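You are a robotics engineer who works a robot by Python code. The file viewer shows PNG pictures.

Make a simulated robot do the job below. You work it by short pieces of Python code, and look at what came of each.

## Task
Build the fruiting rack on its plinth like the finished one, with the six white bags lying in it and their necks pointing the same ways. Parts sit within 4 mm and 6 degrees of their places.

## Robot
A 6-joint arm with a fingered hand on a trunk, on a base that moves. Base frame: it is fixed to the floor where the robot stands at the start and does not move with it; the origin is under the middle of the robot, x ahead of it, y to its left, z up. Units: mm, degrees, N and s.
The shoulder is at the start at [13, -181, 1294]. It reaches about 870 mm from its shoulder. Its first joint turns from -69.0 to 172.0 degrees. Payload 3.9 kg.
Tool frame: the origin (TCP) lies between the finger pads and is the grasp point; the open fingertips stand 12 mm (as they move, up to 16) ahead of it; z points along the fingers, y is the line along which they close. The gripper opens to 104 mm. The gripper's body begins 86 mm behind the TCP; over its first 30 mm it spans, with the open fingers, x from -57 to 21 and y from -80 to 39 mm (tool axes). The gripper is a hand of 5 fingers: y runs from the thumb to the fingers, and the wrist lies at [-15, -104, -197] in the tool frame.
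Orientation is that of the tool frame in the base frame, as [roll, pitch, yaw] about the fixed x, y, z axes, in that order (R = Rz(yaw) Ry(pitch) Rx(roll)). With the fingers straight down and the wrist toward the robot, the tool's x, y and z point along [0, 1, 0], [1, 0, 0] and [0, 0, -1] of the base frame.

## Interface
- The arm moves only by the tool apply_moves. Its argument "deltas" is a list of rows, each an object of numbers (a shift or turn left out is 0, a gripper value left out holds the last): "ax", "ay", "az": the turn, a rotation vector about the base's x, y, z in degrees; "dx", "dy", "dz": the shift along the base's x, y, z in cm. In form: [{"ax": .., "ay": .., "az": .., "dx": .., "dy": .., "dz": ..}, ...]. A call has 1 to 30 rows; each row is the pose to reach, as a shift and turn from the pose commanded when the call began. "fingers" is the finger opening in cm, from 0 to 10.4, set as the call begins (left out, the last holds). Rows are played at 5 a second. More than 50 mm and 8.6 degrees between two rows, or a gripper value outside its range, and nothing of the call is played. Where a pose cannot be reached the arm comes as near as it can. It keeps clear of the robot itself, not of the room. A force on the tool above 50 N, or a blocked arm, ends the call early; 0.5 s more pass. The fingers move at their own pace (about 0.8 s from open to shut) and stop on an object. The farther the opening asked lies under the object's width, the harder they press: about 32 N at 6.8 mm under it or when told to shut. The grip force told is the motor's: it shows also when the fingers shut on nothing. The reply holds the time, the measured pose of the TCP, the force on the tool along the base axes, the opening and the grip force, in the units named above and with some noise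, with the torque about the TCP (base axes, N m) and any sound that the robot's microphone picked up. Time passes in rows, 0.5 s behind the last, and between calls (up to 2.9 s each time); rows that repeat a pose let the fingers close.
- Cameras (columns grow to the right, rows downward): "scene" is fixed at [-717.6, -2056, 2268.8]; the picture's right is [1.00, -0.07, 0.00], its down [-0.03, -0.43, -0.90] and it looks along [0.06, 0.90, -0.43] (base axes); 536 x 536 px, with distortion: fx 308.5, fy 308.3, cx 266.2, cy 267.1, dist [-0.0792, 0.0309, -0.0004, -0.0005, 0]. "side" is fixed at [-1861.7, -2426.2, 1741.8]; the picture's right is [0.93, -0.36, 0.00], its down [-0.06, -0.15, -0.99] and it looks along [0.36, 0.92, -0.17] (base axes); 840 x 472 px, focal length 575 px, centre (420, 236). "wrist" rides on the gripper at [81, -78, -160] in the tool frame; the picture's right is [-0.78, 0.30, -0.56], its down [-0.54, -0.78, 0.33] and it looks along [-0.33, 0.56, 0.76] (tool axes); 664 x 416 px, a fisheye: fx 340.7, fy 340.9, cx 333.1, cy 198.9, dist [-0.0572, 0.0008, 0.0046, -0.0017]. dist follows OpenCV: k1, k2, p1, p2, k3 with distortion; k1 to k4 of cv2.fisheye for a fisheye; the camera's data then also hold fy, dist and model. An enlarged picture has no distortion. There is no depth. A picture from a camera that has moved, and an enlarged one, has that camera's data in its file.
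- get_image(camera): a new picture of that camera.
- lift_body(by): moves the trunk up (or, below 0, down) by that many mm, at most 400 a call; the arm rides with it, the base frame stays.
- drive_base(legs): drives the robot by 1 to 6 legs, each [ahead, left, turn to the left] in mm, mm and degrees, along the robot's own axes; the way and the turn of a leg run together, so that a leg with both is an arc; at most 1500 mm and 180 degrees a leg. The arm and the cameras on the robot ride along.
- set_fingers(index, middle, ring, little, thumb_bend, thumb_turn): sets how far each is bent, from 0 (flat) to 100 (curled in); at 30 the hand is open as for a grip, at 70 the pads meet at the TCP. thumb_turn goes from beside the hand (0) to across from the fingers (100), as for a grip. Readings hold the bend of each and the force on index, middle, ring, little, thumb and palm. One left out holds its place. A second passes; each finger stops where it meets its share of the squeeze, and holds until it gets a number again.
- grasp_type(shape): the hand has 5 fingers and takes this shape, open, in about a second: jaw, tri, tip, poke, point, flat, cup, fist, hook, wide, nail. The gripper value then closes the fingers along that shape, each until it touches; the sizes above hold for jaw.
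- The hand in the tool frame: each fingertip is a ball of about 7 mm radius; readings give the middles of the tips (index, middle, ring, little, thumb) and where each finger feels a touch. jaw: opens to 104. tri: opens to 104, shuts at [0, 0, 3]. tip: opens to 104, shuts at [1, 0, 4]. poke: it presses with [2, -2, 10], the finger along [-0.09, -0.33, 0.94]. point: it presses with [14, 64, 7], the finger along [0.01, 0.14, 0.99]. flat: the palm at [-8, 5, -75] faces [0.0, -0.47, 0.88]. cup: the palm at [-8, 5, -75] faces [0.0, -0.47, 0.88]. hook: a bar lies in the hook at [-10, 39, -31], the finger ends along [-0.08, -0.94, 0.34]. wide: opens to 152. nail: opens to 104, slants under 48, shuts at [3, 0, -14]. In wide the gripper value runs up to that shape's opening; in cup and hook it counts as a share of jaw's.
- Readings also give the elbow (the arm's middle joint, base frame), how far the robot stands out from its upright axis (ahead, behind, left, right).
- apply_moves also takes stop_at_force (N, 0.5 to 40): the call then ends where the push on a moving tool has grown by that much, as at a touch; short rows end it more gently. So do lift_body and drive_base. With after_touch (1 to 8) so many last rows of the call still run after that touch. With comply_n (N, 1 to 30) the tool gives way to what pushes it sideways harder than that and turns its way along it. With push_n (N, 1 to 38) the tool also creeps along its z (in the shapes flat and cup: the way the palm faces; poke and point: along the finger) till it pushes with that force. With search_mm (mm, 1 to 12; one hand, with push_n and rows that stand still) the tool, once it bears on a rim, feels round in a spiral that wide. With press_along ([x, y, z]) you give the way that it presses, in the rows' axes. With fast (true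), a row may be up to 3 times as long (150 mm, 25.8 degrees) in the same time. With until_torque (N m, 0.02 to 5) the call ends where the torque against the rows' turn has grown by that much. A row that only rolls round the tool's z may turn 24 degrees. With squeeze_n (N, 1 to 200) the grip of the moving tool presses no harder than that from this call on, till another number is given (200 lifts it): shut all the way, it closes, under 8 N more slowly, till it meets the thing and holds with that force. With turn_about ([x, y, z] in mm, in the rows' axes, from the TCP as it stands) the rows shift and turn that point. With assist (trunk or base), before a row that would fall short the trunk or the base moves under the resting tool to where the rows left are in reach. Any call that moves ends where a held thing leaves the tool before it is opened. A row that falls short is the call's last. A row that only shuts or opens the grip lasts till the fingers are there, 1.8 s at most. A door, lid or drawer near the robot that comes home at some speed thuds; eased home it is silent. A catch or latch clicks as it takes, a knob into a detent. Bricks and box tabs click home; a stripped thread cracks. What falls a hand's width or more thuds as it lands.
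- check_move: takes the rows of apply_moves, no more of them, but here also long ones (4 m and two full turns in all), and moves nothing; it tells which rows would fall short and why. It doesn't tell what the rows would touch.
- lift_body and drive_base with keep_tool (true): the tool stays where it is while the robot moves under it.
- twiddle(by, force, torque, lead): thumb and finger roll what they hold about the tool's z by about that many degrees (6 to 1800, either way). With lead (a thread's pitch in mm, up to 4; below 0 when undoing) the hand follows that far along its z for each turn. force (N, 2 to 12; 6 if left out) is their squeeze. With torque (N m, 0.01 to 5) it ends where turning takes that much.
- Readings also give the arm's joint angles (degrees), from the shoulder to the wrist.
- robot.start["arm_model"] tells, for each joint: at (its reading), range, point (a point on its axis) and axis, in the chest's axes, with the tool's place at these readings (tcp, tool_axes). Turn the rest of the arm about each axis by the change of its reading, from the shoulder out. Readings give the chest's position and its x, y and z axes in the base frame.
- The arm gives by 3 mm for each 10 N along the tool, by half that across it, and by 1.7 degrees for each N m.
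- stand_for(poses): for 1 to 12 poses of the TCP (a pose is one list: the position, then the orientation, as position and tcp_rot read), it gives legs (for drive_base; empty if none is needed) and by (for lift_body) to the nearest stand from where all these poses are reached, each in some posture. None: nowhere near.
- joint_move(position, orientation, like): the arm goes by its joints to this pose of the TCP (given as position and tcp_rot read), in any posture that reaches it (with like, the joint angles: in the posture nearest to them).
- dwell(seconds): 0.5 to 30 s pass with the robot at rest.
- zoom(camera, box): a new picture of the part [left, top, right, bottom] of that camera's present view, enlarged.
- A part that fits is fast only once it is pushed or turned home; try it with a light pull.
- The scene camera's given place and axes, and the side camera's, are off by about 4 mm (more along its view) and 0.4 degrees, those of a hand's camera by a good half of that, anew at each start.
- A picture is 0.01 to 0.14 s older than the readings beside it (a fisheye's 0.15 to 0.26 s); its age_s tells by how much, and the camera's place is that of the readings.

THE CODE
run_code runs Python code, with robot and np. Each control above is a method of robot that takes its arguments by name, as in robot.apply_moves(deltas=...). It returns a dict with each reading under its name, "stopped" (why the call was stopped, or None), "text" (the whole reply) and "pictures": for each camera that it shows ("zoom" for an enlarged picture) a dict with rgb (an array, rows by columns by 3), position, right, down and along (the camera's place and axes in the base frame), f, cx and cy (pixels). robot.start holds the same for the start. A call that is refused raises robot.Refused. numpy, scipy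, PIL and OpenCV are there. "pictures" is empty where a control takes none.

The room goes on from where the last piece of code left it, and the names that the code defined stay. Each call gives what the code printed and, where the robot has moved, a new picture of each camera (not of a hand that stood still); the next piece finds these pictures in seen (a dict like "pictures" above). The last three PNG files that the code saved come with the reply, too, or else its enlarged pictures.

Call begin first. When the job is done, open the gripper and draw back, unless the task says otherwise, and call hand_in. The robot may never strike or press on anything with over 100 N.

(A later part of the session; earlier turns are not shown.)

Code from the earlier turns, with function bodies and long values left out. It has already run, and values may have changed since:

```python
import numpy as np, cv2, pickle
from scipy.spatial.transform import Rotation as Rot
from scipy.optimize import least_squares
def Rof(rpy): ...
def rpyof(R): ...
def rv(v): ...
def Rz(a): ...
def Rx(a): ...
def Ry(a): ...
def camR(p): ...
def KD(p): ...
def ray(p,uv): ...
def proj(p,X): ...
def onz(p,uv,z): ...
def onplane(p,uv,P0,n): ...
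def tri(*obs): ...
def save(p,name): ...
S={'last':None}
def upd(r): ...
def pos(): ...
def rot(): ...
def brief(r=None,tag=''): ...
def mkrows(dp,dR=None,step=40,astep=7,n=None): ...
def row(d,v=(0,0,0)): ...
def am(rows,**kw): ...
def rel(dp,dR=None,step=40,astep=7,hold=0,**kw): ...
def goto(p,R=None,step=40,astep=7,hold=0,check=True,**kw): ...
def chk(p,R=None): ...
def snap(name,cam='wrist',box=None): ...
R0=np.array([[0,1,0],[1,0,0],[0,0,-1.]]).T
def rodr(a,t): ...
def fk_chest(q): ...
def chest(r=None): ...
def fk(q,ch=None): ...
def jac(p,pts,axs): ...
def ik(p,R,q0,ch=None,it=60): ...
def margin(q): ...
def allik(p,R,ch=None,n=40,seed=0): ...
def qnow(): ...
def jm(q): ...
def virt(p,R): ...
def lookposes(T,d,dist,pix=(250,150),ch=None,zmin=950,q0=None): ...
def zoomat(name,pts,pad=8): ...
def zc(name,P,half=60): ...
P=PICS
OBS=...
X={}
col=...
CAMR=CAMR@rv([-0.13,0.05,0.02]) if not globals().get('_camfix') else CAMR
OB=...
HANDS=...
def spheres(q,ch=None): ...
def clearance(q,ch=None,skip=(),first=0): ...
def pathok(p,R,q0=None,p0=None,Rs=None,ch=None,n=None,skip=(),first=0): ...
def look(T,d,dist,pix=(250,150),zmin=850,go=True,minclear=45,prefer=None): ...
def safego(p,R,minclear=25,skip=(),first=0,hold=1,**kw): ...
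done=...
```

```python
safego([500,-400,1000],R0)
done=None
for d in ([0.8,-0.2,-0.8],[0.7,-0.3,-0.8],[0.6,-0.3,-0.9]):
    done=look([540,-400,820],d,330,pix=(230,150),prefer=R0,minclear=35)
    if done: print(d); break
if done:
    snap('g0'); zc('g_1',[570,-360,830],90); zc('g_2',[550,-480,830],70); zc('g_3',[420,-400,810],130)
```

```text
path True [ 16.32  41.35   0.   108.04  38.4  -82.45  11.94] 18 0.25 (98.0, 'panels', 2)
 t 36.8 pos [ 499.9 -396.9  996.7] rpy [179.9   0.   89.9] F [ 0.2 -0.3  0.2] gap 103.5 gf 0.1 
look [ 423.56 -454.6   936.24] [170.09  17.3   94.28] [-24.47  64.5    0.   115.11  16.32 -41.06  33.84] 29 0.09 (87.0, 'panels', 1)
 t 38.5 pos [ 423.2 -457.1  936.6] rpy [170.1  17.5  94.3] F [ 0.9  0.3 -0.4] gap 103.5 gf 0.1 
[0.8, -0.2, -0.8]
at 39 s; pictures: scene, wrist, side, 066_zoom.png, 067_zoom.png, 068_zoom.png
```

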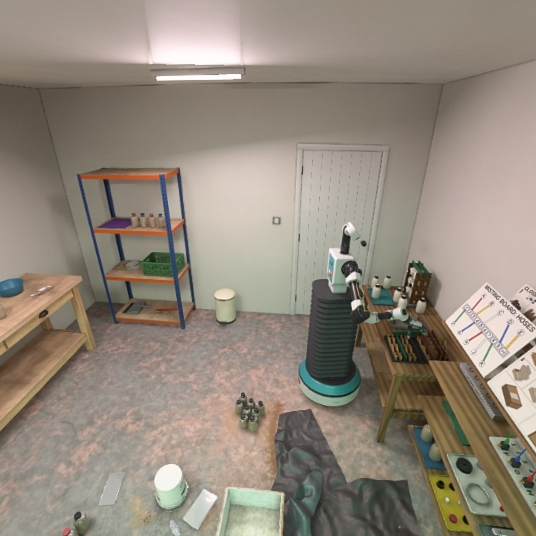

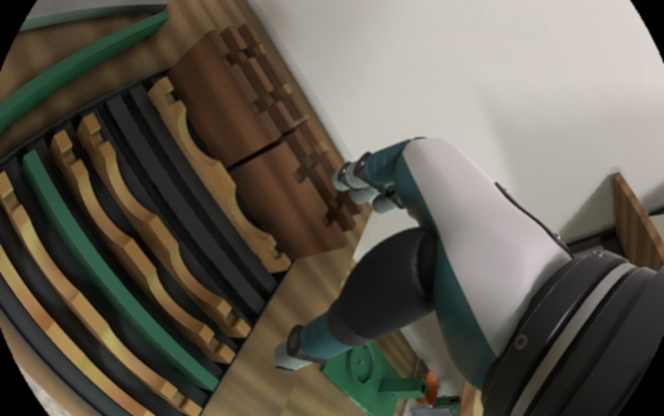

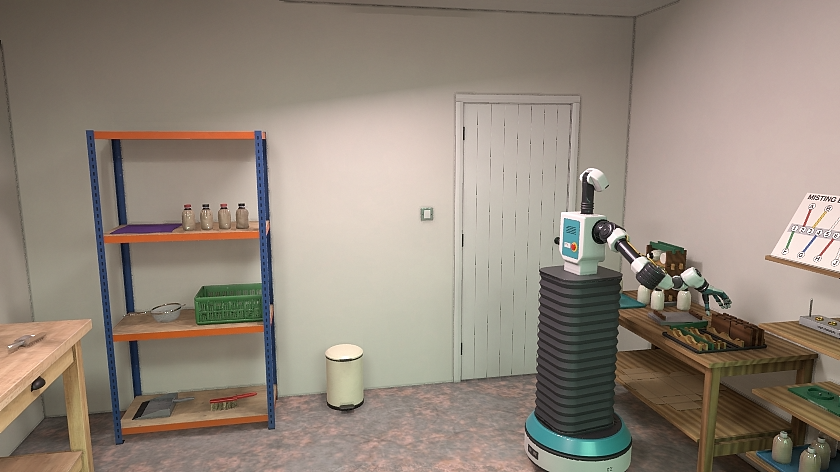

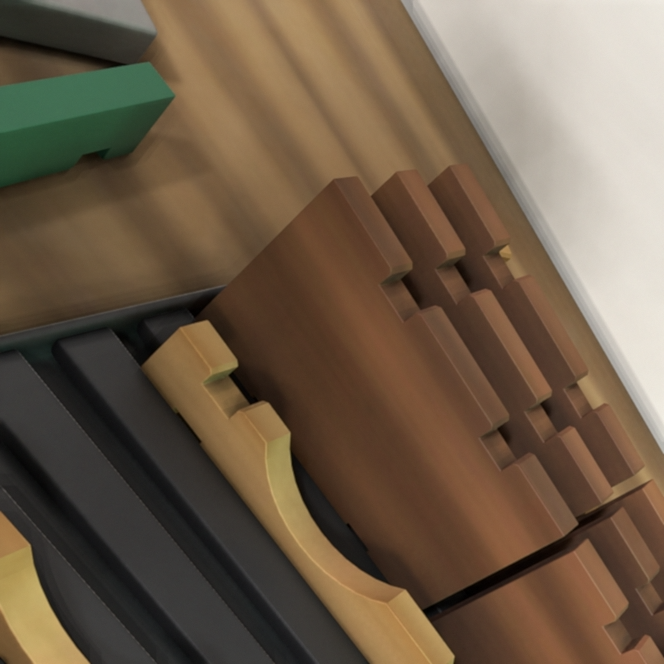

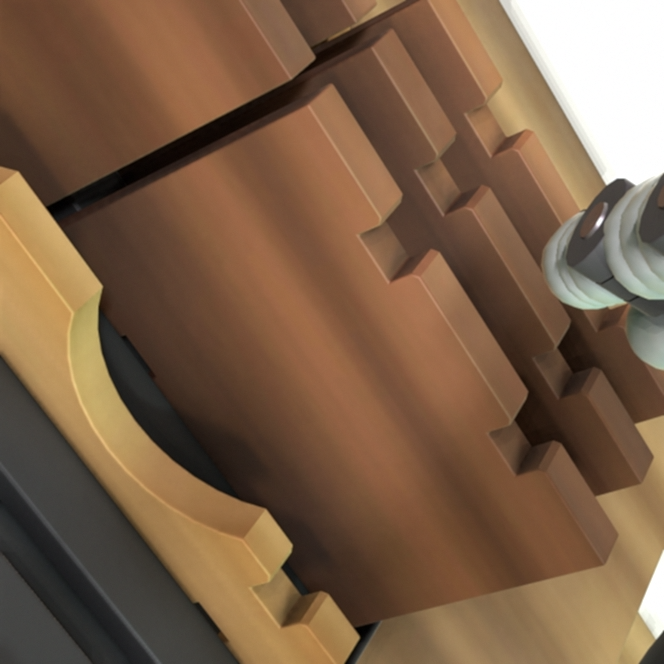

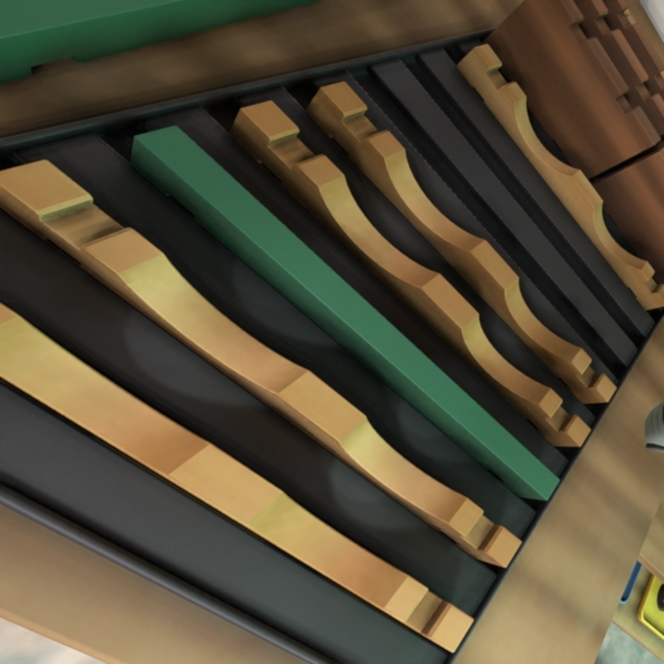

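```python
OBS.update({
'P1Ll+':[('f_1',(117,376)),('g_1',(357,177))],'P1Ll-':[('f_1',(96,411)),('g_1',(334,180))],
'P1Lr+':[('f_1',(556,564)),('g_1',(579,524)),('g_2',(314,58))],'P1Lr-':[('f_1',(538,596)),('g_1',(562,535)),('g_2',(292,79))],
'P2Ll+':[('f_1',(176,279)),('g_1',(419,170))],'P2Ll-':[('f_1',(155,313)),('g_1',(400,171))],
'P2Lr+':[('f_1',(598,478)),('g_1',(613,494))],'P2Lr-':[('f_1',(582,511)),('g_1',(600,503))],
'P3Ll+':[('f_1',(233,185)),('g_1',(466,165))],'P3Ll-':[('f_1',(212,216)),('g_1',(450,166))],
'P3Lr+':[('f_1',(640,391)),('g_1',(645,467))],'P3Lr-':[('f_1',(624,422)),('g_1',(632,475))],
'P1Rr+':[('f_2',(502,597)),('g_2',(618,535))],'P1Rr-':[('f_2',(484,640)),('g_2',(603,564))],
'P2Rr+':[('f_2',(553,479)),('g_2',(653,457))],'P2Rr-':[('f_2',(536,520)),('g_2',(641,483))],
'P2Rl+':[('f_2',(72,254)),('g_2',(393,29))],'P2Rl-':[('f_2',(46,303)),('g_2',(374,43))],
'R5l+':[('f_1',(182,503)),('g_1',(208,320)),('e_2',(227,92))],'R5l-':[('f_1',(164,534)),('g_1',(182,328)),('e_2',(214,112))],
'R4l+':[('e_2',(135,285)),('g_3',(345,82))],'R4l-':[('e_2',(123,308)),('g_3',(319,89))],
'R4r+':[('e_2',(593,519)),('g_3',(617,387))],'R4r-':[('e_2',(583,540)),('g_3',(605,402))],
'R3l+':[('e_2',(104,349)),('g_3',(271,100))],'R3l-':[('e_2',(93,372)),('g_3',(239,109))],
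'R3r+':[('e_2',(569,572)),('g_3',(590,429))],'R3r-':[('e_2',(559,592)),('g_3',(577,446))],
'T1l+':[('e_2',(73,414)),('g_3',(176,126))],'T1l-':[('e_2',(62,435)),('g_3',(135,137))],
'T1r+':[('e_2',(544,625)),('g_3',(560,481))],'T1r-':[('e_2',(535,643)),('g_3',(547,501))],
'R2r+':[('e_1',(631,358)),('g_3',(522,544))],'R2r-':[('e_1',(623,377)),('g_3',(506,568))],
'R1r+':[('e_1',(607,410)),('g_3',(474,621))],'R1r-':[('e_1',(599,429)),('g_3',(453,653))],
})
OBS['A+-'].append(('b_plinth',(15,498))); OBS['A++'].append(('b_plinth',(36,492)))
OBS['A--'].append(('b_plinth',(139,604))); OBS['B+-'].append(('b_plinth',(281,440)));OBS['B-+'].append(('b_plinth',(357,510)))
OBS['PB+'].append(('b_plinth',(302,433))); OBS['PB-'].append(('b_plinth',(381,518))); OBS['PB-'].append(('g_1',(157,36)));OBS['PB-'].append(('b_panels',(98,88)))
OBS['P3Ll+'].append(('b_panels',(291,125))); OBS['P2Ll+'].append(('b_panels',(248,166))); OBS['P1Ll+'].append(('b_panels',(199,212)));OBS['P1Lr+'].append(('b_panels',(416,377)))
def corr(p,m):
    M=camR(p); q=dict(p); q['position']=np.array(p['position'])+M@m[:3]; M2=M@rv(m[3:6]); q['right'],q['down'],q['along']=M2.T; return q
def ba(OBS,prior=(2.5,0.25)):
    def res(m):
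        C={n:corr(P[n],m) for v in OBS.values() for n,_ in v}; out=[]
        for k,v in OBS.items():
            Xk,e=tri(*[(C[n],uv) for n,uv in v])
            for n,uv in v:
                d=ray(C[n],uv); w=Xk-C[n]['position']; out+=list(w-d*(w@d))
        return np.r_[np.array(out)/0.4,m[:3]/prior[0],m[3:]/prior[1]]
    s=least_squares(res,np.zeros(6),loss='soft_l1'); cov=np.linalg.inv(s.jac.T@s.jac)
    return s.x,np.sqrt(np.diag(cov)),np.sqrt(np.mean(s.fun[:-6]**2))*0.4,np.sqrt(np.mean(res(np.zeros(6))[:-6]**2))*0.4
MC,sdv,e1,e0=ba(OBS); print(MC,sdv,e1,e0)
for k,v in OBS.items():
    X[k],e=tri(*[(corr(P[n],MC),uv) for n,uv in v]); print(k,X[k],e)
```

```text
[-3.08  4.08 -4.25  0.28  0.78  0.59] [0.68 0.76 0.74 0.09 0.11 0.06] 0.44914413662822555 0.7555891312572554
A-- [ 442.89 -116.02  809.66] [0.71 1.25 1.87]
A-+ [ 453.76 -119.72  811.13] [0.19 0.19]
A+- [486.73   6.06 808.6 ] [0.16 0.3  0.43]
A++ [497.65   2.74 808.45] [0.49 0.54 0.98]
B-- [ 629.16 -183.33  808.62] [0.85 0.85]
B-+ [ 638.94 -187.79  808.76] [0.94 1.47 2.33]
B+- [673.14 -63.   808.76] [0.77 0.46 1.06]
B++ [684.62 -66.53 808.39] [0.13 0.13]
Bb-- [ 629.87 -183.28  785.29] [0.44 0.44]
PA+ [471.54  33.88 782.46] [0.01 0.01]
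PB+ [712.92 -55.5  784.17] [0.57 0.81 0.66]
PB- [ 655.25 -213.52  782.42] [0.36 1.66 1.15 0.85 2.65]
P1Ll+ [ 591.2  -297.43  857.17] [0.55 0.28 0.64]
P1Ll- [ 579.86 -295.92  857.33] [0.18 0.18]
P1Lr+ [ 569.22 -425.64  856.86] [0.86 0.45 0.35 0.75]
P1Lr- [ 557.7  -423.43  856.85] [0.5  0.66 0.31]
P2Ll+ [ 623.   -303.44  858.53] [0.79 0.51 1.05]
P2Ll- [ 611.67 -302.    859.25] [0.42 0.42]
P2Lr+ [ 600.74 -431.41  857.14] [0.27 0.27]
P2Lr- [ 588.68 -429.02  857.45] [0.71 0.71]
P3Ll+ [ 655.28 -308.67  857.47] [0.94 0.59 1.14]
P3Ll- [ 644.47 -307.04  858.06] [0.35 0.35]
P3Lr+ [ 633.31 -436.94  857.74] [0.05 0.05]
P3Lr- [ 621.66 -434.37  857.01] [0.34 0.34]
P1Rr+ [ 545.67 -560.05  856.65] [0.49 0.49]
P1Rr- [ 534.29 -557.96  856.43] [0.76 0.76]
P2Rr+ [ 577.92 -565.68  856.94] [0.54 0.54]
P2Rr- [ 566.71 -563.84  856.74] [0.63 0.63]
P2Rl+ [ 599.9  -437.58  857.84] [0.12 0.12]
P2Rl- [ 587.59 -434.81  859.3 ] [0.41 0.41]
R5l+ [ 558.93 -303.29  797.43] [0.96 1.26 1.59]
R5l- [ 547.43 -301.23  798.16] [1.23 1.03 1.89]
R4l+ [ 464.55 -285.14  791.45] [0.22 0.22]
R4l- [ 452.98 -282.4   789.51] [0. 0.]
R4r+ [ 423.02 -531.3   789.66] [0.42 0.42]
R4r- [ 410.31 -529.43  786.56] [0.97 0.97]
R3l+ [ 432.1  -279.    790.89] [0.33 0.33]
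R3l- [ 420.53 -276.65  789.36] [0.19 0.19]
R3r+ [ 390.09 -526.37  787.21] [0.75 0.75]
R3r- [ 377.65 -523.99  785.36] [1.2 1.2]
T1l+ [ 399.18 -273.55  790.83] [0. 0.]
T1l- [ 388.41 -270.8   788.41] [0.2 0.2]
T1r+ [ 356.48 -520.11  788.88] [0.32 0.32]
T1r- [ 345.06 -517.93  788.33] [0.31 0.31]
R2r+ [ 323.47 -514.47  788.69] [0.19 0.19]
R2r- [ 311.93 -512.71  787.88] [0.81 0.81]
R1r+ [ 290.83 -508.75  788.16] [0.56 0.56]
R1r- [ 278.86 -507.36  786.45] [1. 1.]
at 39 s; pictures: none, as the robot has not moved
```

```python
def ba2(OBS,sp=0.8,sa=0.12):
    st=sorted({n[0] for v in OBS.values() for n,_ in v})
    def cams(x): return {n:corr(P[n],x[:6]+x[6+6*st.index(n[0]):12+6*st.index(n[0])]) for v in OBS.values() for n,_ in v}
    def res(x):
        C=cams(x); out=[]
        for k,v in OBS.items():
            Xk,e=tri(*[(C[n],uv) for n,uv in v])
            for n,uv in v:
                d=ray(C[n],uv); w=Xk-C[n]['position']; out+=list(w-d*(w@d))
        pr=x.reshape(-1,6)/np.array([[2.5]*3+[0.25]*3]+[[sp]*3+[sa]*3]*len(st))
        return np.r_[np.array(out)/0.3,pr.ravel()]
    s=least_squares(res,np.zeros(6+6*len(st)),loss='soft_l1',max_nfev=15)
    print(st); print(s.x.reshape(-1,6)); print(np.sqrt(np.mean(s.fun[:-len(s.x)]**2))*0.3)
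    return cams(s.x),s.x
C,xx=ba2(OBS)
for k,v in OBS.items():
    X[k],e=tri(*[(C[n],uv) for n,uv in v]); print(k,X[k],e)
```

```text
['b', 'c', 'd', 'e', 'f', 'g']
[[ 1.06 -1.86 -1.78 -0.15  0.17  0.  ]
 [-0.09 -0.43  0.12  0.1   0.18 -0.07]
 [ 0.03  0.45 -0.64 -0.02 -0.02  0.06]
 [ 1.83  0.03  0.15 -0.17 -0.07  0.05]
 [-0.14  0.14 -0.05 -0.   -0.02 -0.06]
 [-0.87 -0.92 -0.02  0.04 -0.02  0.08]
 [ 0.16  0.29  0.16 -0.02  0.05 -0.07]]
0.2624963161849164
A-- [ 442.35 -114.37  803.76] [0.84 0.92 1.6 ]
A-+ [ 452.9  -118.11  804.81] [0.17 0.17]
A+- [486.08   7.2  806.29] [0.16 0.16 0.31]
A++ [497.05   3.91 806.12] [0.5  0.48 0.94]
B-- [ 630.17 -182.53  804.02] [0.35 0.35]
B-+ [ 640.69 -186.9   804.23] [0.8  0.77 1.45]
B+- [673.72 -61.35 805.79] [0.26 0.18 0.4 ]
B++ [684.74 -64.87 805.75] [0.11 0.11]
Bb-- [ 630.42 -182.7   781.66] [0.01 0.01]
PA+ [470.66  33.59 781.79] [0.05 0.05]
PB+ [712.55 -54.59 782.64] [0.18 0.47 0.52]
PB- [ 656.48 -213.23  779.87] [0.16 0.14 1.83 0.55 1.94]
P1Ll+ [ 594.02 -297.17  856.66] [0.14 0.16 0.14]
P1Ll- [ 582.6  -295.36  856.83] [0.18 0.18]
P1Lr+ [ 572.93 -425.52  856.63] [0.28 0.23 0.6  0.36]
P1Lr- [ 561.2  -422.98  856.75] [0.26 0.55 0.36]
P2Ll+ [ 625.95 -302.99  857.46] [0.09 0.33 0.42]
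P2Ll- [ 614.49 -301.27  858.19] [0. 0.]
P2Lr+ [ 604.18 -430.7   856.42] [0.01 0.01]
P2Lr- [ 592.15 -428.37  856.89] [0.48 0.48]
P3Ll+ [ 658.36 -308.02  855.83] [0.2  0.31 0.49]
P3Ll- [ 647.34 -306.15  856.44] [0.15 0.15]
P3Lr+ [ 636.69 -436.07  856.55] [0.36 0.36]
P3Lr- [ 625.05 -433.56  855.97] [0.05 0.05]
P1Rr+ [ 549.88 -559.22  856.94] [0.17 0.17]
P1Rr- [ 538.55 -557.21  856.83] [0.11 0.11]
P2Rr+ [ 581.97 -564.62  856.83] [0.13 0.13]
P2Rr- [ 570.82 -562.85  856.77] [0.04 0.04]
P2Rl+ [ 603.38 -436.86  857.15] [0.14 0.14]
P2Rl- [ 591.11 -434.16  858.78] [0.18 0.18]
R5l+ [ 560.03 -302.47  797.  ] [0.14 0.3  0.42]
R5l- [ 548.54 -300.49  797.96] [0.17 0.36 0.51]
R4l+ [ 463.49 -286.39  797.72] [0.05 0.05]
R4l- [ 452.09 -283.76  796.08] [0.15 0.15]
R4r+ [ 423.84 -527.34  797.28] [0.16 0.16]
R4r- [ 411.41 -525.66  794.25] [0.36 0.36]
R3l+ [ 431.63 -280.54  797.77] [0.23 0.23]
R3l- [ 420.25 -278.31  796.53] [0.11 0.11]
R3r+ [ 391.67 -522.85  795.  ] [0.14 0.14]
R3r- [ 379.5  -520.68  793.17] [0.57 0.57]
T1l+ [ 399.32 -275.42  798.44] [0.02 0.02]
T1l- [ 388.72 -272.81  796.35] [0.21 0.21]
T1r+ [ 358.83 -517.06  796.8 ] [0.29 0.29]
T1r- [ 347.63 -515.04  796.3 ] [0.31 0.31]
R2r+ [ 326.47 -511.86  796.74] [0.46 0.46]
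R2r- [ 315.12 -510.3   795.87] [0.13 0.13]
R1r+ [ 294.37 -506.61  796.24] [0.14 0.14]
R1r- [ 282.56 -505.38  794.54] [0.26 0.26]
at 39 s; pictures: none, as the robot has not moved
```

```python
safego([520,-400,1060],R0)
def drive(x,y,h,**kw):
    bx,by,bh=S['last']['robot x, y, heading']
    d=Rz(-bh)@np.array([x-bx,y-by,0.]); t=h-bh
    if abs(t)>0.5 and np.linalg.norm(d)>3: legs=[[d[0],d[1],0],[0,0,t]]
    else: legs=[[d[0],d[1],t]]
    r=upd(robot.drive_base(legs=[[float(v) for v in l] for l in legs],**kw)); brief(r); print('base',r['robot x, y, heading']); return r
drive(60,400,0)
```

```text
path True [ 28.1   38.44   0.   105.16  37.9  -92.4    9.38] 23 0.12 (95.0, 'panels', 1)
 t 40.9 pos [ 520.3 -400.6 1061.9] rpy [-179.9   -0.2   90.2] F [ 0.2 -0.5  0.2] gap 103.5 gf 0.0 
 t 44.1 pos [ 581.4   -3.1 1061.1] rpy [-179.9   -0.2   90.3] F [-0.2 -0.7 -0.4] gap 103.5 gf 0.0 
base [59.5, 396.5, 0.1]
at 44 s; pictures: scene, wrist, side
```

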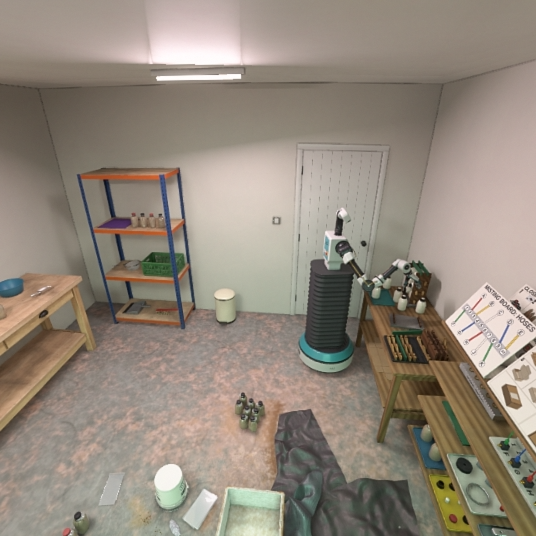

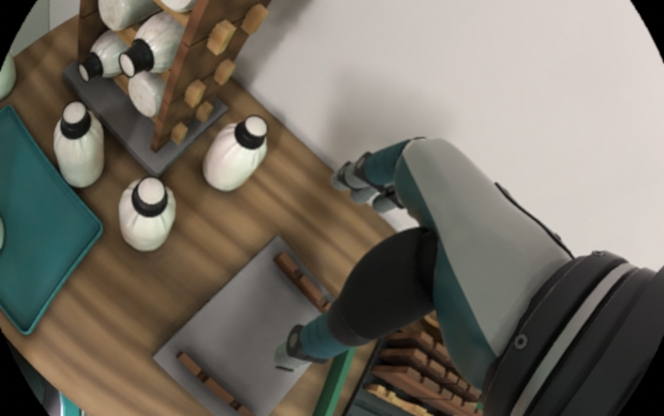

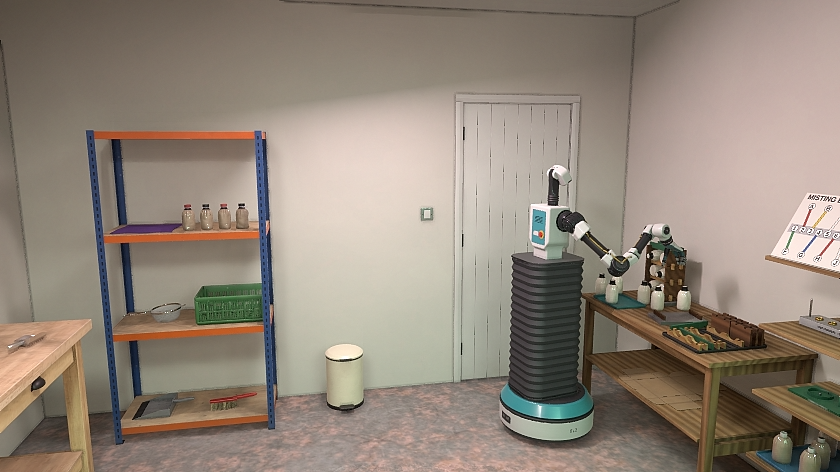

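```python
snap('h0')
done=None
for d,dist in (([1,0.0,-0.5],440),([1,0.2,-0.5],440),([1,0.3,-0.6],440),([1,0.5,-0.6],440)):
    done=look([790,250,930],d,dist,pix=(220,150),minclear=40)
    if done: print(d); break
if done:
    snap('i0'); zc('i_1',[770,250,930],150)
```

```text
look [ 545.02  166.22 1030.86] [148.68   0.05  88.96] [  1.46  -0.21   0.   131.34  -1.24 -63.78   0.8 ] 13 0.25 (62.0, 'model', 1)
 t 46.6 pos [ 544.9  164.3 1030.7] rpy [148.8   0.1  88.9] F [-0.9 -0.2 -0.1] gap 103.5 gf 0.1 
[1, 0.0, -0.5]
at 47 s; pictures: scene, wrist, side, 082_zoom.png
```

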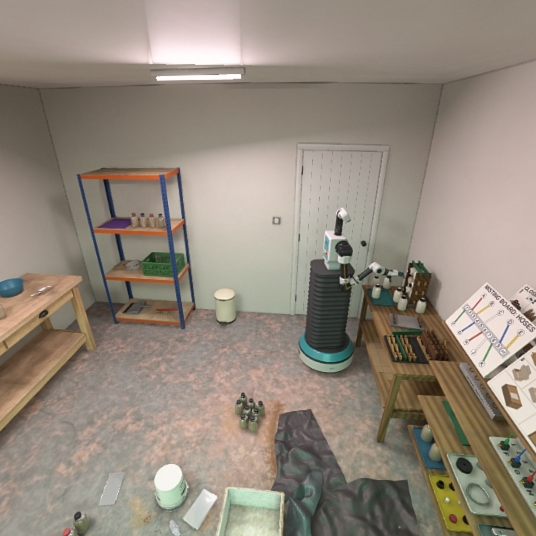

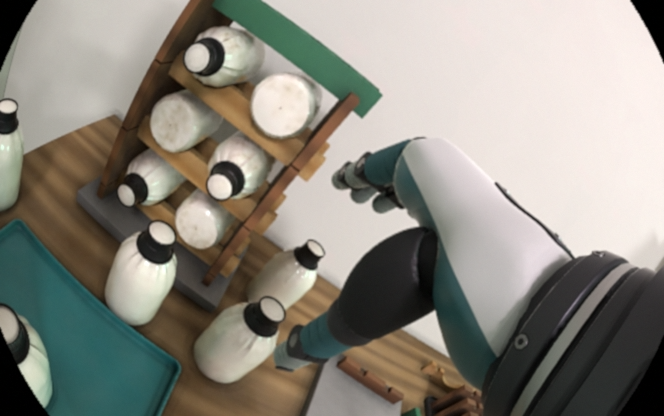

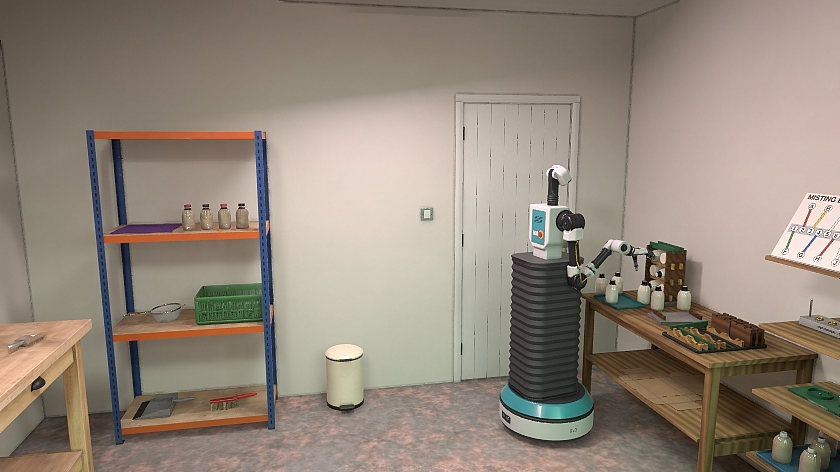

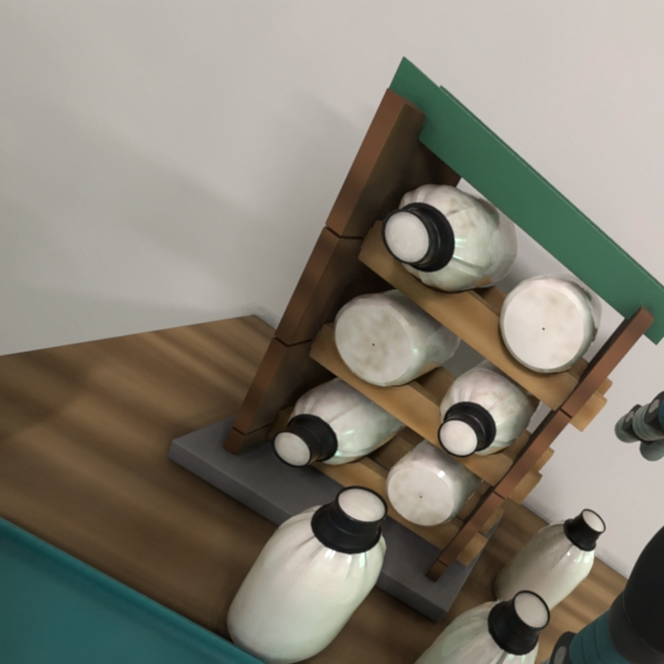

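```python
zc('i_2',[750,260,1020],100); zc('i_3',[750,250,860],90)
```

```text
at 47 s; pictures: 084_zoom.png, 085_zoom.png
```

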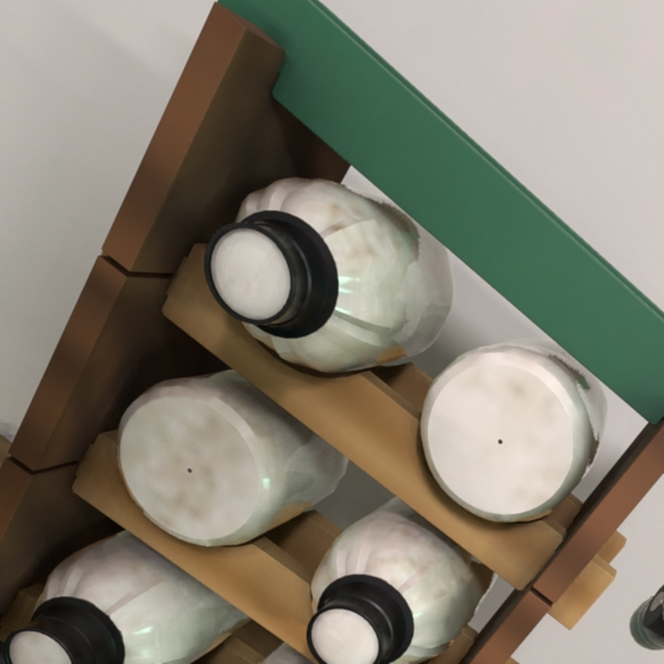

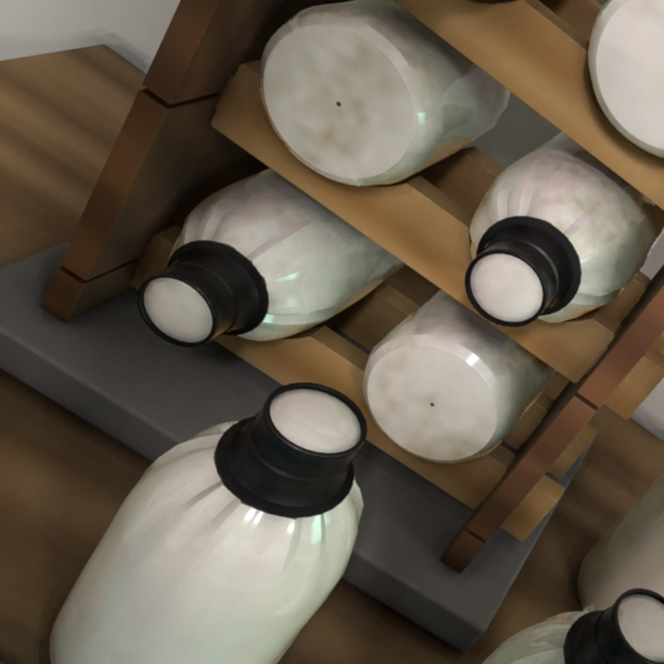

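```python
safego([520,120,1100],Ry(-20)@R0)
brief(upd(robot.lift_body(by=55)))
done=None
for d,dist in (([0.45,0.1,-0.9],400),([0.55,0.15,-0.8],400),([0.6,0.3,-0.8],400),([0.7,0.3,-0.7],400)):
    done=look([770,250,990],d,dist,pix=(220,150),minclear=40)
    if done: print(d); break
if done:
    snap('j0'); zc('j_1',[770,250,1020],120); zc('j_2',[740,260,900],90)
```

```text
path True [ 10.88  26.51   0.   138.83  17.82 -88.94  19.82] 5 0.15 (79.0, 'model', 1)
 t 47.9 pos [ 521.2  121.1 1100.9] rpy [160.1   0.   89.9] F [-0.3 -0.1  1.4] gap 103.5 gf 0.1 
 t 49.2 pos [ 520.7  120.4 1153.8] rpy [160.   -0.2  89.9] F [ 0.2  0.2 -0.2] gap 103.5 gf 0.0 
look [ 735.36  178.68 1216.68] [-163.85   23.21  155.44] [  69.62   -1.18    0.     60.52    9.15 -100.44  -64.61] 9 0.2 (73.0, 'model', 1)
 t 52.9 pos [ 736.7  180.7 1216.9] rpy [-163.9   23.3  155.8] F [-0.2 -0.9 -0.1] gap 103.5 gf 0.0 
[0.45, 0.1, -0.9]
at 53 s; pictures: scene, wrist, side, 092_zoom.png, 093_zoom.png
```

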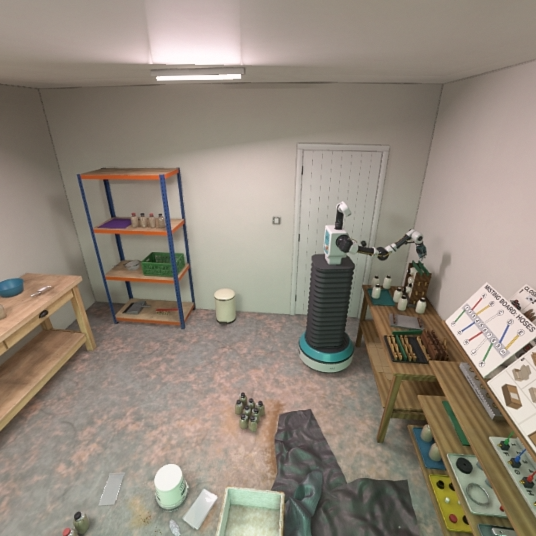

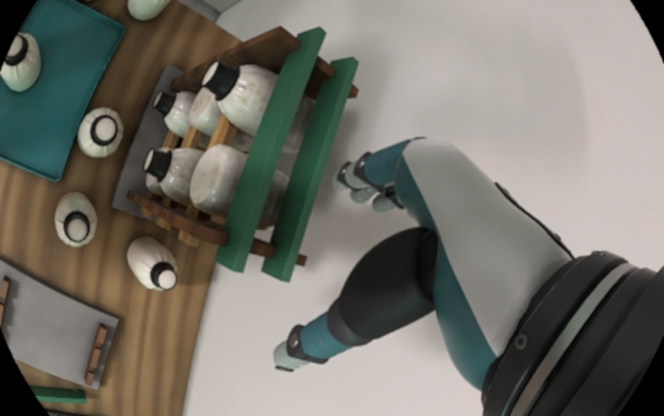

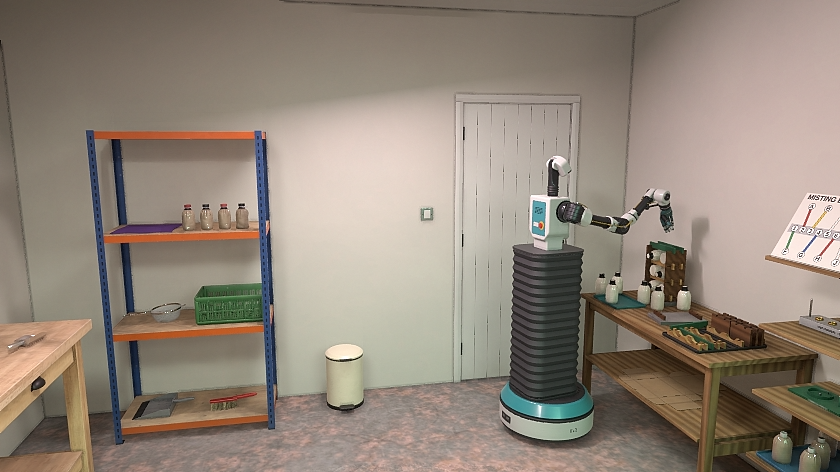

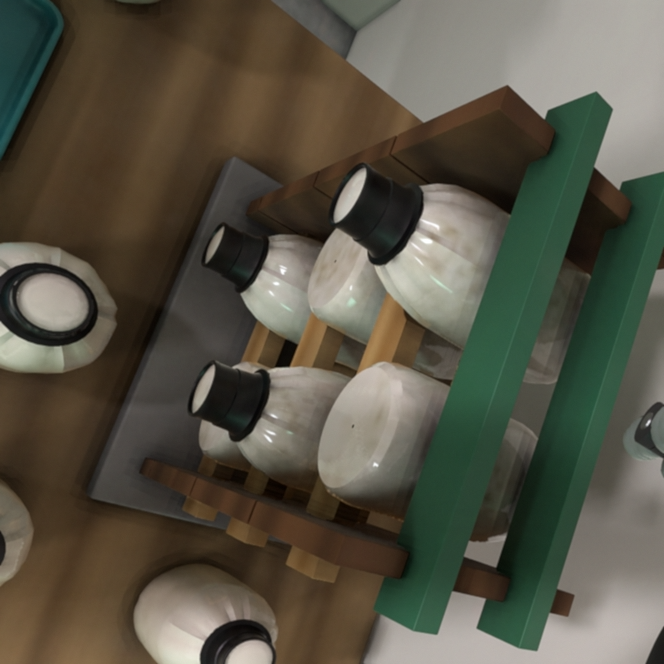

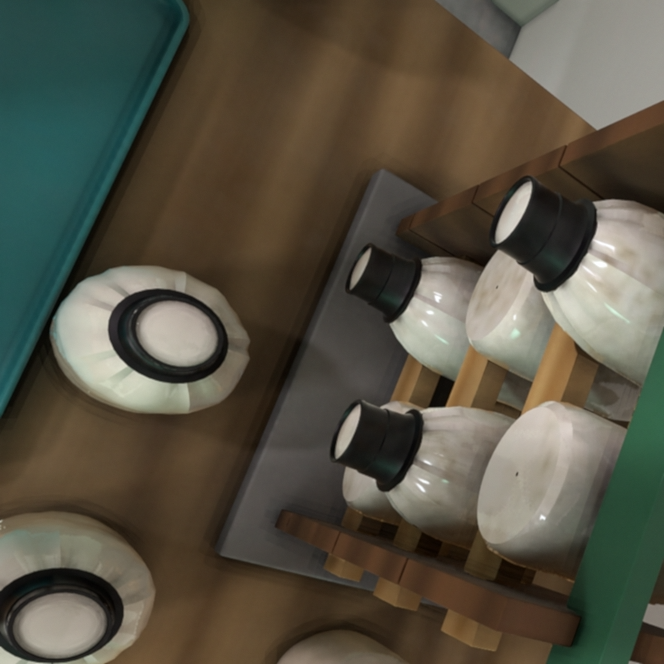

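```python
MO={'neckTL':[('i_2',(250,272)),('j_1',(348,194)),('j_2',(512,213))],
'dotTR':[('i_2',(500,441)),('j_1',(353,426)),('j_2',(517,474))],
'dotML':[('i_2',(189,470)),('i_3',(338,103)),('j_1',(336,261)),('j_2',(497,286))],
'neckMR':[('i_2',(344,640)),('i_3',(505,288)),('j_1',(203,388)),('j_2',(346,433))],
'neckBL':[('i_3',(176,309)),('j_1',(214,245)),('j_2',(359,270))],
'Ltop_o':[('i_1',(389,89)),('j_1',(507,85))],'Ltop_i':[('i_1',(406,102)),('j_1',(501,109))],
'L3b_o':[('i_2',(103,255)),('j_1',(395,136)),('j_2',(566,146))],'L3b_i':[('i_2',(128,273)),('j_1',(391,154)),('j_2',(560,167))],
'R3b_i':[('i_2',(531,587)),('j_1',(256,501)),('j_2',(408,557))],'R3b_o':[('i_2',(553,602)),('j_1',(249,523)),('j_2',(399,583))],
'R2b_i':[('i_3',(577,394)),('j_2',(339,532))],'R2b_o':[('i_3',(599,408)),('j_2',(332,553))],
'L2b_o':[('i_3',(143,88)),('j_2',(478,185))],
'Rs_i':[('i_3',(443,560)),('j_2',(282,510))],'Rs_o':[('i_3',(462,572)),('j_2',(276,529))],
'tieL':[('i_1',(405,57)),('j_1',(596,92))],
'plFL':[('i_1',(171,440)),('j_1',(233,156)),('j_2',(383,169))],'plFR':[('i_3',(473,621)),('j_1',(90,497)),('j_2',(218,555))],
'bagLtop':[('i_3',(316,421)),('j_2',(176,332))]}
Cm,xm=ba2(MO)
XM={}
for k,v in MO.items():
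    XM[k],e=tri(*[(Cm[n],uv) for n,uv in v])
u=(XM['L3b_o']+XM['L3b_i']-XM['R3b_o']-XM['R3b_i'])/2; print(np.linalg.norm(u)); a=np.degrees(np.arctan2(u[1],u[0])); print(a)
o=(XM['L3b_o']+XM['L3b_i']+XM['R3b_o']+XM['R3b_i'])/4; o[2]=0
for k in XM: print(k,XM[k],(XM[k]-o)@Rz(a-90))
```

```text
['i', 'j']
[[ 0.23 -1.54  0.61  0.18  0.07  0.02]
 [ 0.23 -0.32 -0.79  0.09 -0.01 -0.03]
 [-0.21  0.17  0.99 -0.04  0.03  0.04]]
0.46519796138662495
196.8057660182031
80.35075003049771
neckTL [ 713.96  321.47 1038.66] [ -23.59   47.   1038.66]
dotTR [ 735.94  221.9  1038.29] [  14.77  -47.48 1038.29]
dotML [751.68 315.89 943.16] [ 14.53  47.82 943.16]
neckMR [698.55 228.1  943.48] [-23.13 -47.64 943.48]
neckBL [714.   321.52 848.87] [-23.55  47.05 848.87]
Ltop_o [ 746.58  373.6  1095.51] [  -0.17  103.86 1095.51]
Ltop_i [ 745.46  362.59 1096.22] [   0.58   92.82 1096.22]
L3b_o [ 746.12  373.09 1001.65] [  -0.53  103.28 1001.65]
L3b_i [ 745.54  363.29 1001.67] [   0.53   93.52 1001.67]
R3b_i [ 713.63  179.57 1002.67] [  -0.13  -92.95 1002.67]
R3b_o [ 712.06  168.78 1003.36] [   0.13 -103.85 1003.36]
R2b_i [712.95 179.22 908.35] [ -0.74 -93.41 908.35]
R2b_o [711.63 168.45 908.68] [  -0.23 -104.24  908.68]
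L2b_o [745.83 373.23 907.31] [ -0.84 103.36 907.31]
Rs_i [713.32 178.92 790.36] [ -0.33 -93.64 790.36]
Rs_o [712.62 167.71 789.21] [   0.87 -104.81  789.21]
tieL [ 779.47  384.56 1113.58] [  30.42  120.18 1113.58]
plFL [730.63 400.59 786.31] [-20.41 127.79 786.31]
plFR [687.96 151.22 790.74] [ -20.68 -125.2   790.74]
bagLtop [638.31 256.14 901.8 ] [-87.22 -30.09 901.8 ]
at 53 s; pictures: none, as the robot has not moved
```

```python
nrm=Rz(a-90)@np.array([1,0,0.])
pts=onplane(Cm['i_2'],[(421,432),(505,345),(592,440),(505,521),(445,372),(566,498),(448,495),(565,372)],XM['dotTR']+nrm*5,nrm)
print(np.linalg.norm(pts-XM['dotTR']-nrm*5,axis=1))
pts=onplane(Cm['i_2'],[(205,262),(293,280),(243,221),(258,324)],XM['neckTL'],nrm)
print(np.linalg.norm(pts-XM['neckTL'],axis=1))
# standing bag L silhouette in i_1
c0=XM['bagLtop']; d=c0-Cm['i_1']['position']; d[2]=0; d/=np.linalg.norm(d); e=np.cross([0,0,1],d)
for uv in [(228,615),(245,575),(270,538),(292,517),(312,515),(336,497),(387,508),(379,545),(385,560),(370,600),(340,635),(318,655),(240,648)]:
    w=onplane(Cm['i_1'],uv,c0,d)-c0; print(uv,round(w@e,1),round(w[2],1))
print(onz(P['j0'],[(107,130),(78,229),(166,279),(17,47)],898))
print(onz(P['h0'],[(75,113),(150,191),(256,127)],898))
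print(onz(P['i0'],[(161,232),(271,308),(315,248),(8,106),(6,320)],898))
z=robot.zoom(camera='side',box=[585,255,705,325]); z=robot.zoom(camera='scene',box=[362,260,436,320])
```

```text
[34.13 36.13 36.62 33.83 33.85 34.48 34.13 37.2 ]
[15.85 14.45 15.55 15.87]
(228, 615) 33.2 -147.2
(245, 575) 36.5 -100.7
(270, 538) 34.6 -58.7
(292, 517) 29.8 -33.8
(312, 515) 20.7 -25.3
(336, 497) 14.5 -3.2
(387, 508) -13.8 6.7
(379, 545) -23.1 -25.1
(385, 560) -32.1 -35.4
(370, 600) -40.5 -77.7
(340, 635) -38.6 -125.8
(318, 655) -34.4 -157.5
(240, 648) 15.2 -179.9
[[640.42 253.56 898.  ]
 [621.24 124.21 898.  ]
 [760.79  66.62 898.  ]
 [467.5  329.58 898.  ]]
[[638.71 249.09 898.  ]
 [619.99 121.58 898.  ]
 [760.69  63.83 898.  ]]
[[638.41 256.13 898.  ]
 [621.74 126.25 898.  ]
 [762.76  69.33 898.  ]
 [645.19 500.04 898.  ]
 [469.47 329.07 898.  ]]
at 53 s; pictures: 095_zoom.png, 096_zoom.png
```

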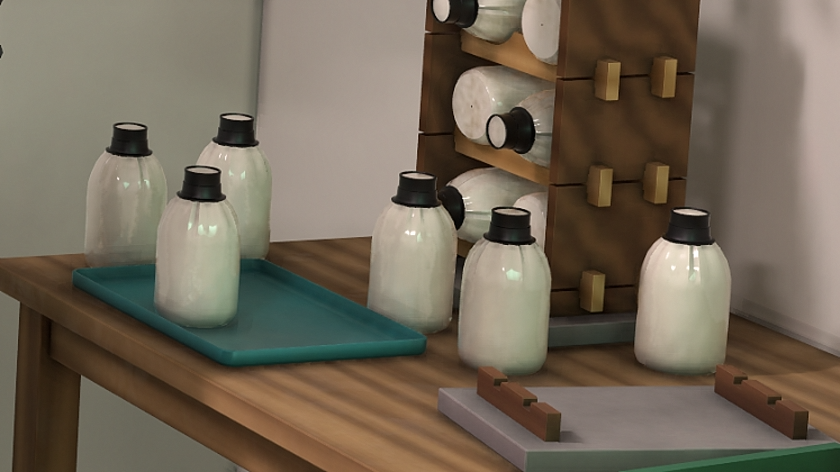

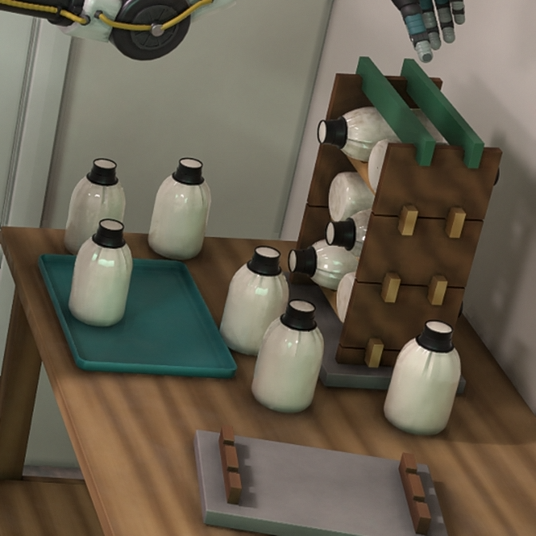

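```python
BAGS={1:(761,66),2:(621,124),3:(639,253),4:(468,329),5:(645,500),6:(510,520)}
for i in range(6): OB.pop('bag%d'%i)
for i,(x,y) in BAGS.items(): OB['bag%d'%i]=([x,y,832],0,[35,35,69])
OB['model']=([792,260,940],-9.7,[88,126,175])
safego([600,50,1150],R0)
drive(0,20,0)
safego([500,-400,1020],R0)
for sh in ('jaw','tri','tip'):
    upd(robot.grasp_type(shape=sh))
    for g in (3.0,2.0,1.2):
        r=am([row([0,0,0])]*4,fingers=g); print(sh,g,r['finger_gap'],r['fingertips'],r['bend'])
    pp=proj(robot.start['pictures']['side'],pos()+[0,0,60])
    snap('sh_'+sh,'side',[pp[0]-40,pp[1]-25,pp[0]+40,pp[1]+25])
```

```text
path True [  36.98   25.81    0.    105.12   26.68 -103.39    6.89] 9 0.31 (49.0, 'model', 1)
 t 56.1 pos [ 599.6   46.7 1149.4] rpy [-179.9   -0.4   89.9] F [ 0.8  0.7 -0.2] gap 103.5 gf 0.1 
 t 59.5 pos [ 538.1 -330.5 1151.8] rpy [-179.9   -0.3   89.8] F [ 0.4 -0.9 -1. ] gap 103.5 gf 0.1 
base [-0.3, 18.1, -0.0]
path True [ 14.09  40.85   0.   102.47  38.45 -76.58   8.3 ] 18 0.29 (128.0, 'panels', 1)
 t 60.9 pos [ 499.  -401.4 1020.8] rpy [180.   -0.3  89.7] F [0.7 0.  0.3] gap 103.5 gf 0.1 
jaw 3.0 30.9 [[5.9, 22.7, 3.6], [-11.2, 21.6, 3.6], [-26.8, 23.0, 0.3], [-41.8, 25.6, -11.8], [0.5, -23.5, 2.6]] [59.0, 58.0, 58.0, 58.0, 59.0, 100.0]
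jaw 2.0 18.3 [[6.4, 17.0, 3.7], [-10.8, 17.1, 4.4], [-27.5, 17.8, -0.2], [-43.5, 20.4, -11.5], [0.0, -17.7, 3.0]] [62.0, 62.0, 62.0, 62.0, 63.0, 100.0]
jaw 1.2 12.6 [[6.1, 12.3, 4.3], [-11.5, 12.7, 3.6], [-26.2, 14.1, 0.0], [-42.4, 16.1, -11.6], [-0.3, -13.5, 3.2]] [66.0, 65.0, 65.0, 65.0, 65.0, 100.0]
tri 3.0 29.8 [[8.9, 22.2, 3.8], [-8.9, 22.0, 4.2], [-24.7, -7.0, -55.9], [-36.8, -7.5, -62.9], [-1.1, -23.3, 3.3]] [58.0, 59.0, 95.0, 96.0, 58.0, 100.0]
tri 2.0 19.5 [[8.8, 16.4, 3.4], [-9.5, 17.2, 3.2], [-24.7, -7.0, -55.9], [-36.3, -7.8, -61.6], [0.6, -16.9, 3.1]] [63.0, 63.0, 95.0, 96.0, 62.0, 100.0]
tri 1.2 12.5 [[8.7, 13.1, 4.4], [-8.5, 12.7, 4.0], [-24.7, -7.0, -55.9], [-36.7, -7.9, -62.2], [0.1, -13.7, 2.5]] [66.0, 66.0, 95.0, 96.0, 65.0, 100.0]
tip 3.0 27.7 [[-0.2, 21.1, 3.8], [-8.9, -4.7, -47.4], [-24.1, -7.2, -55.1], [-36.3, -7.9, -62.1], [0.7, -23.1, 2.6]] [58.0, 93.0, 95.0, 96.0, 58.0, 100.0]
tip 2.0 20.9 [[0.1, 17.3, 4.8], [-8.9, -4.7, -47.4], [-24.1, -7.2, -55.1], [-37.3, -8.1, -61.3], [-0.6, -17.6, 3.2]] [62.0, 93.0, 95.0, 96.0, 62.0, 100.0]
tip 1.2 12.8 [[1.4, 12.9, 4.2], [-8.9, -4.7, -47.4], [-24.1, -7.2, -55.1], [-37.3, -8.1, -61.3], [-0.8, -14.4, 3.1]] [65.0, 93.0, 95.0, 96.0, 65.0, 100.0]
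at 79 s; pictures: scene, wrist, side, 106_zoom.png, 111_zoom.png, 116_zoom.png
```

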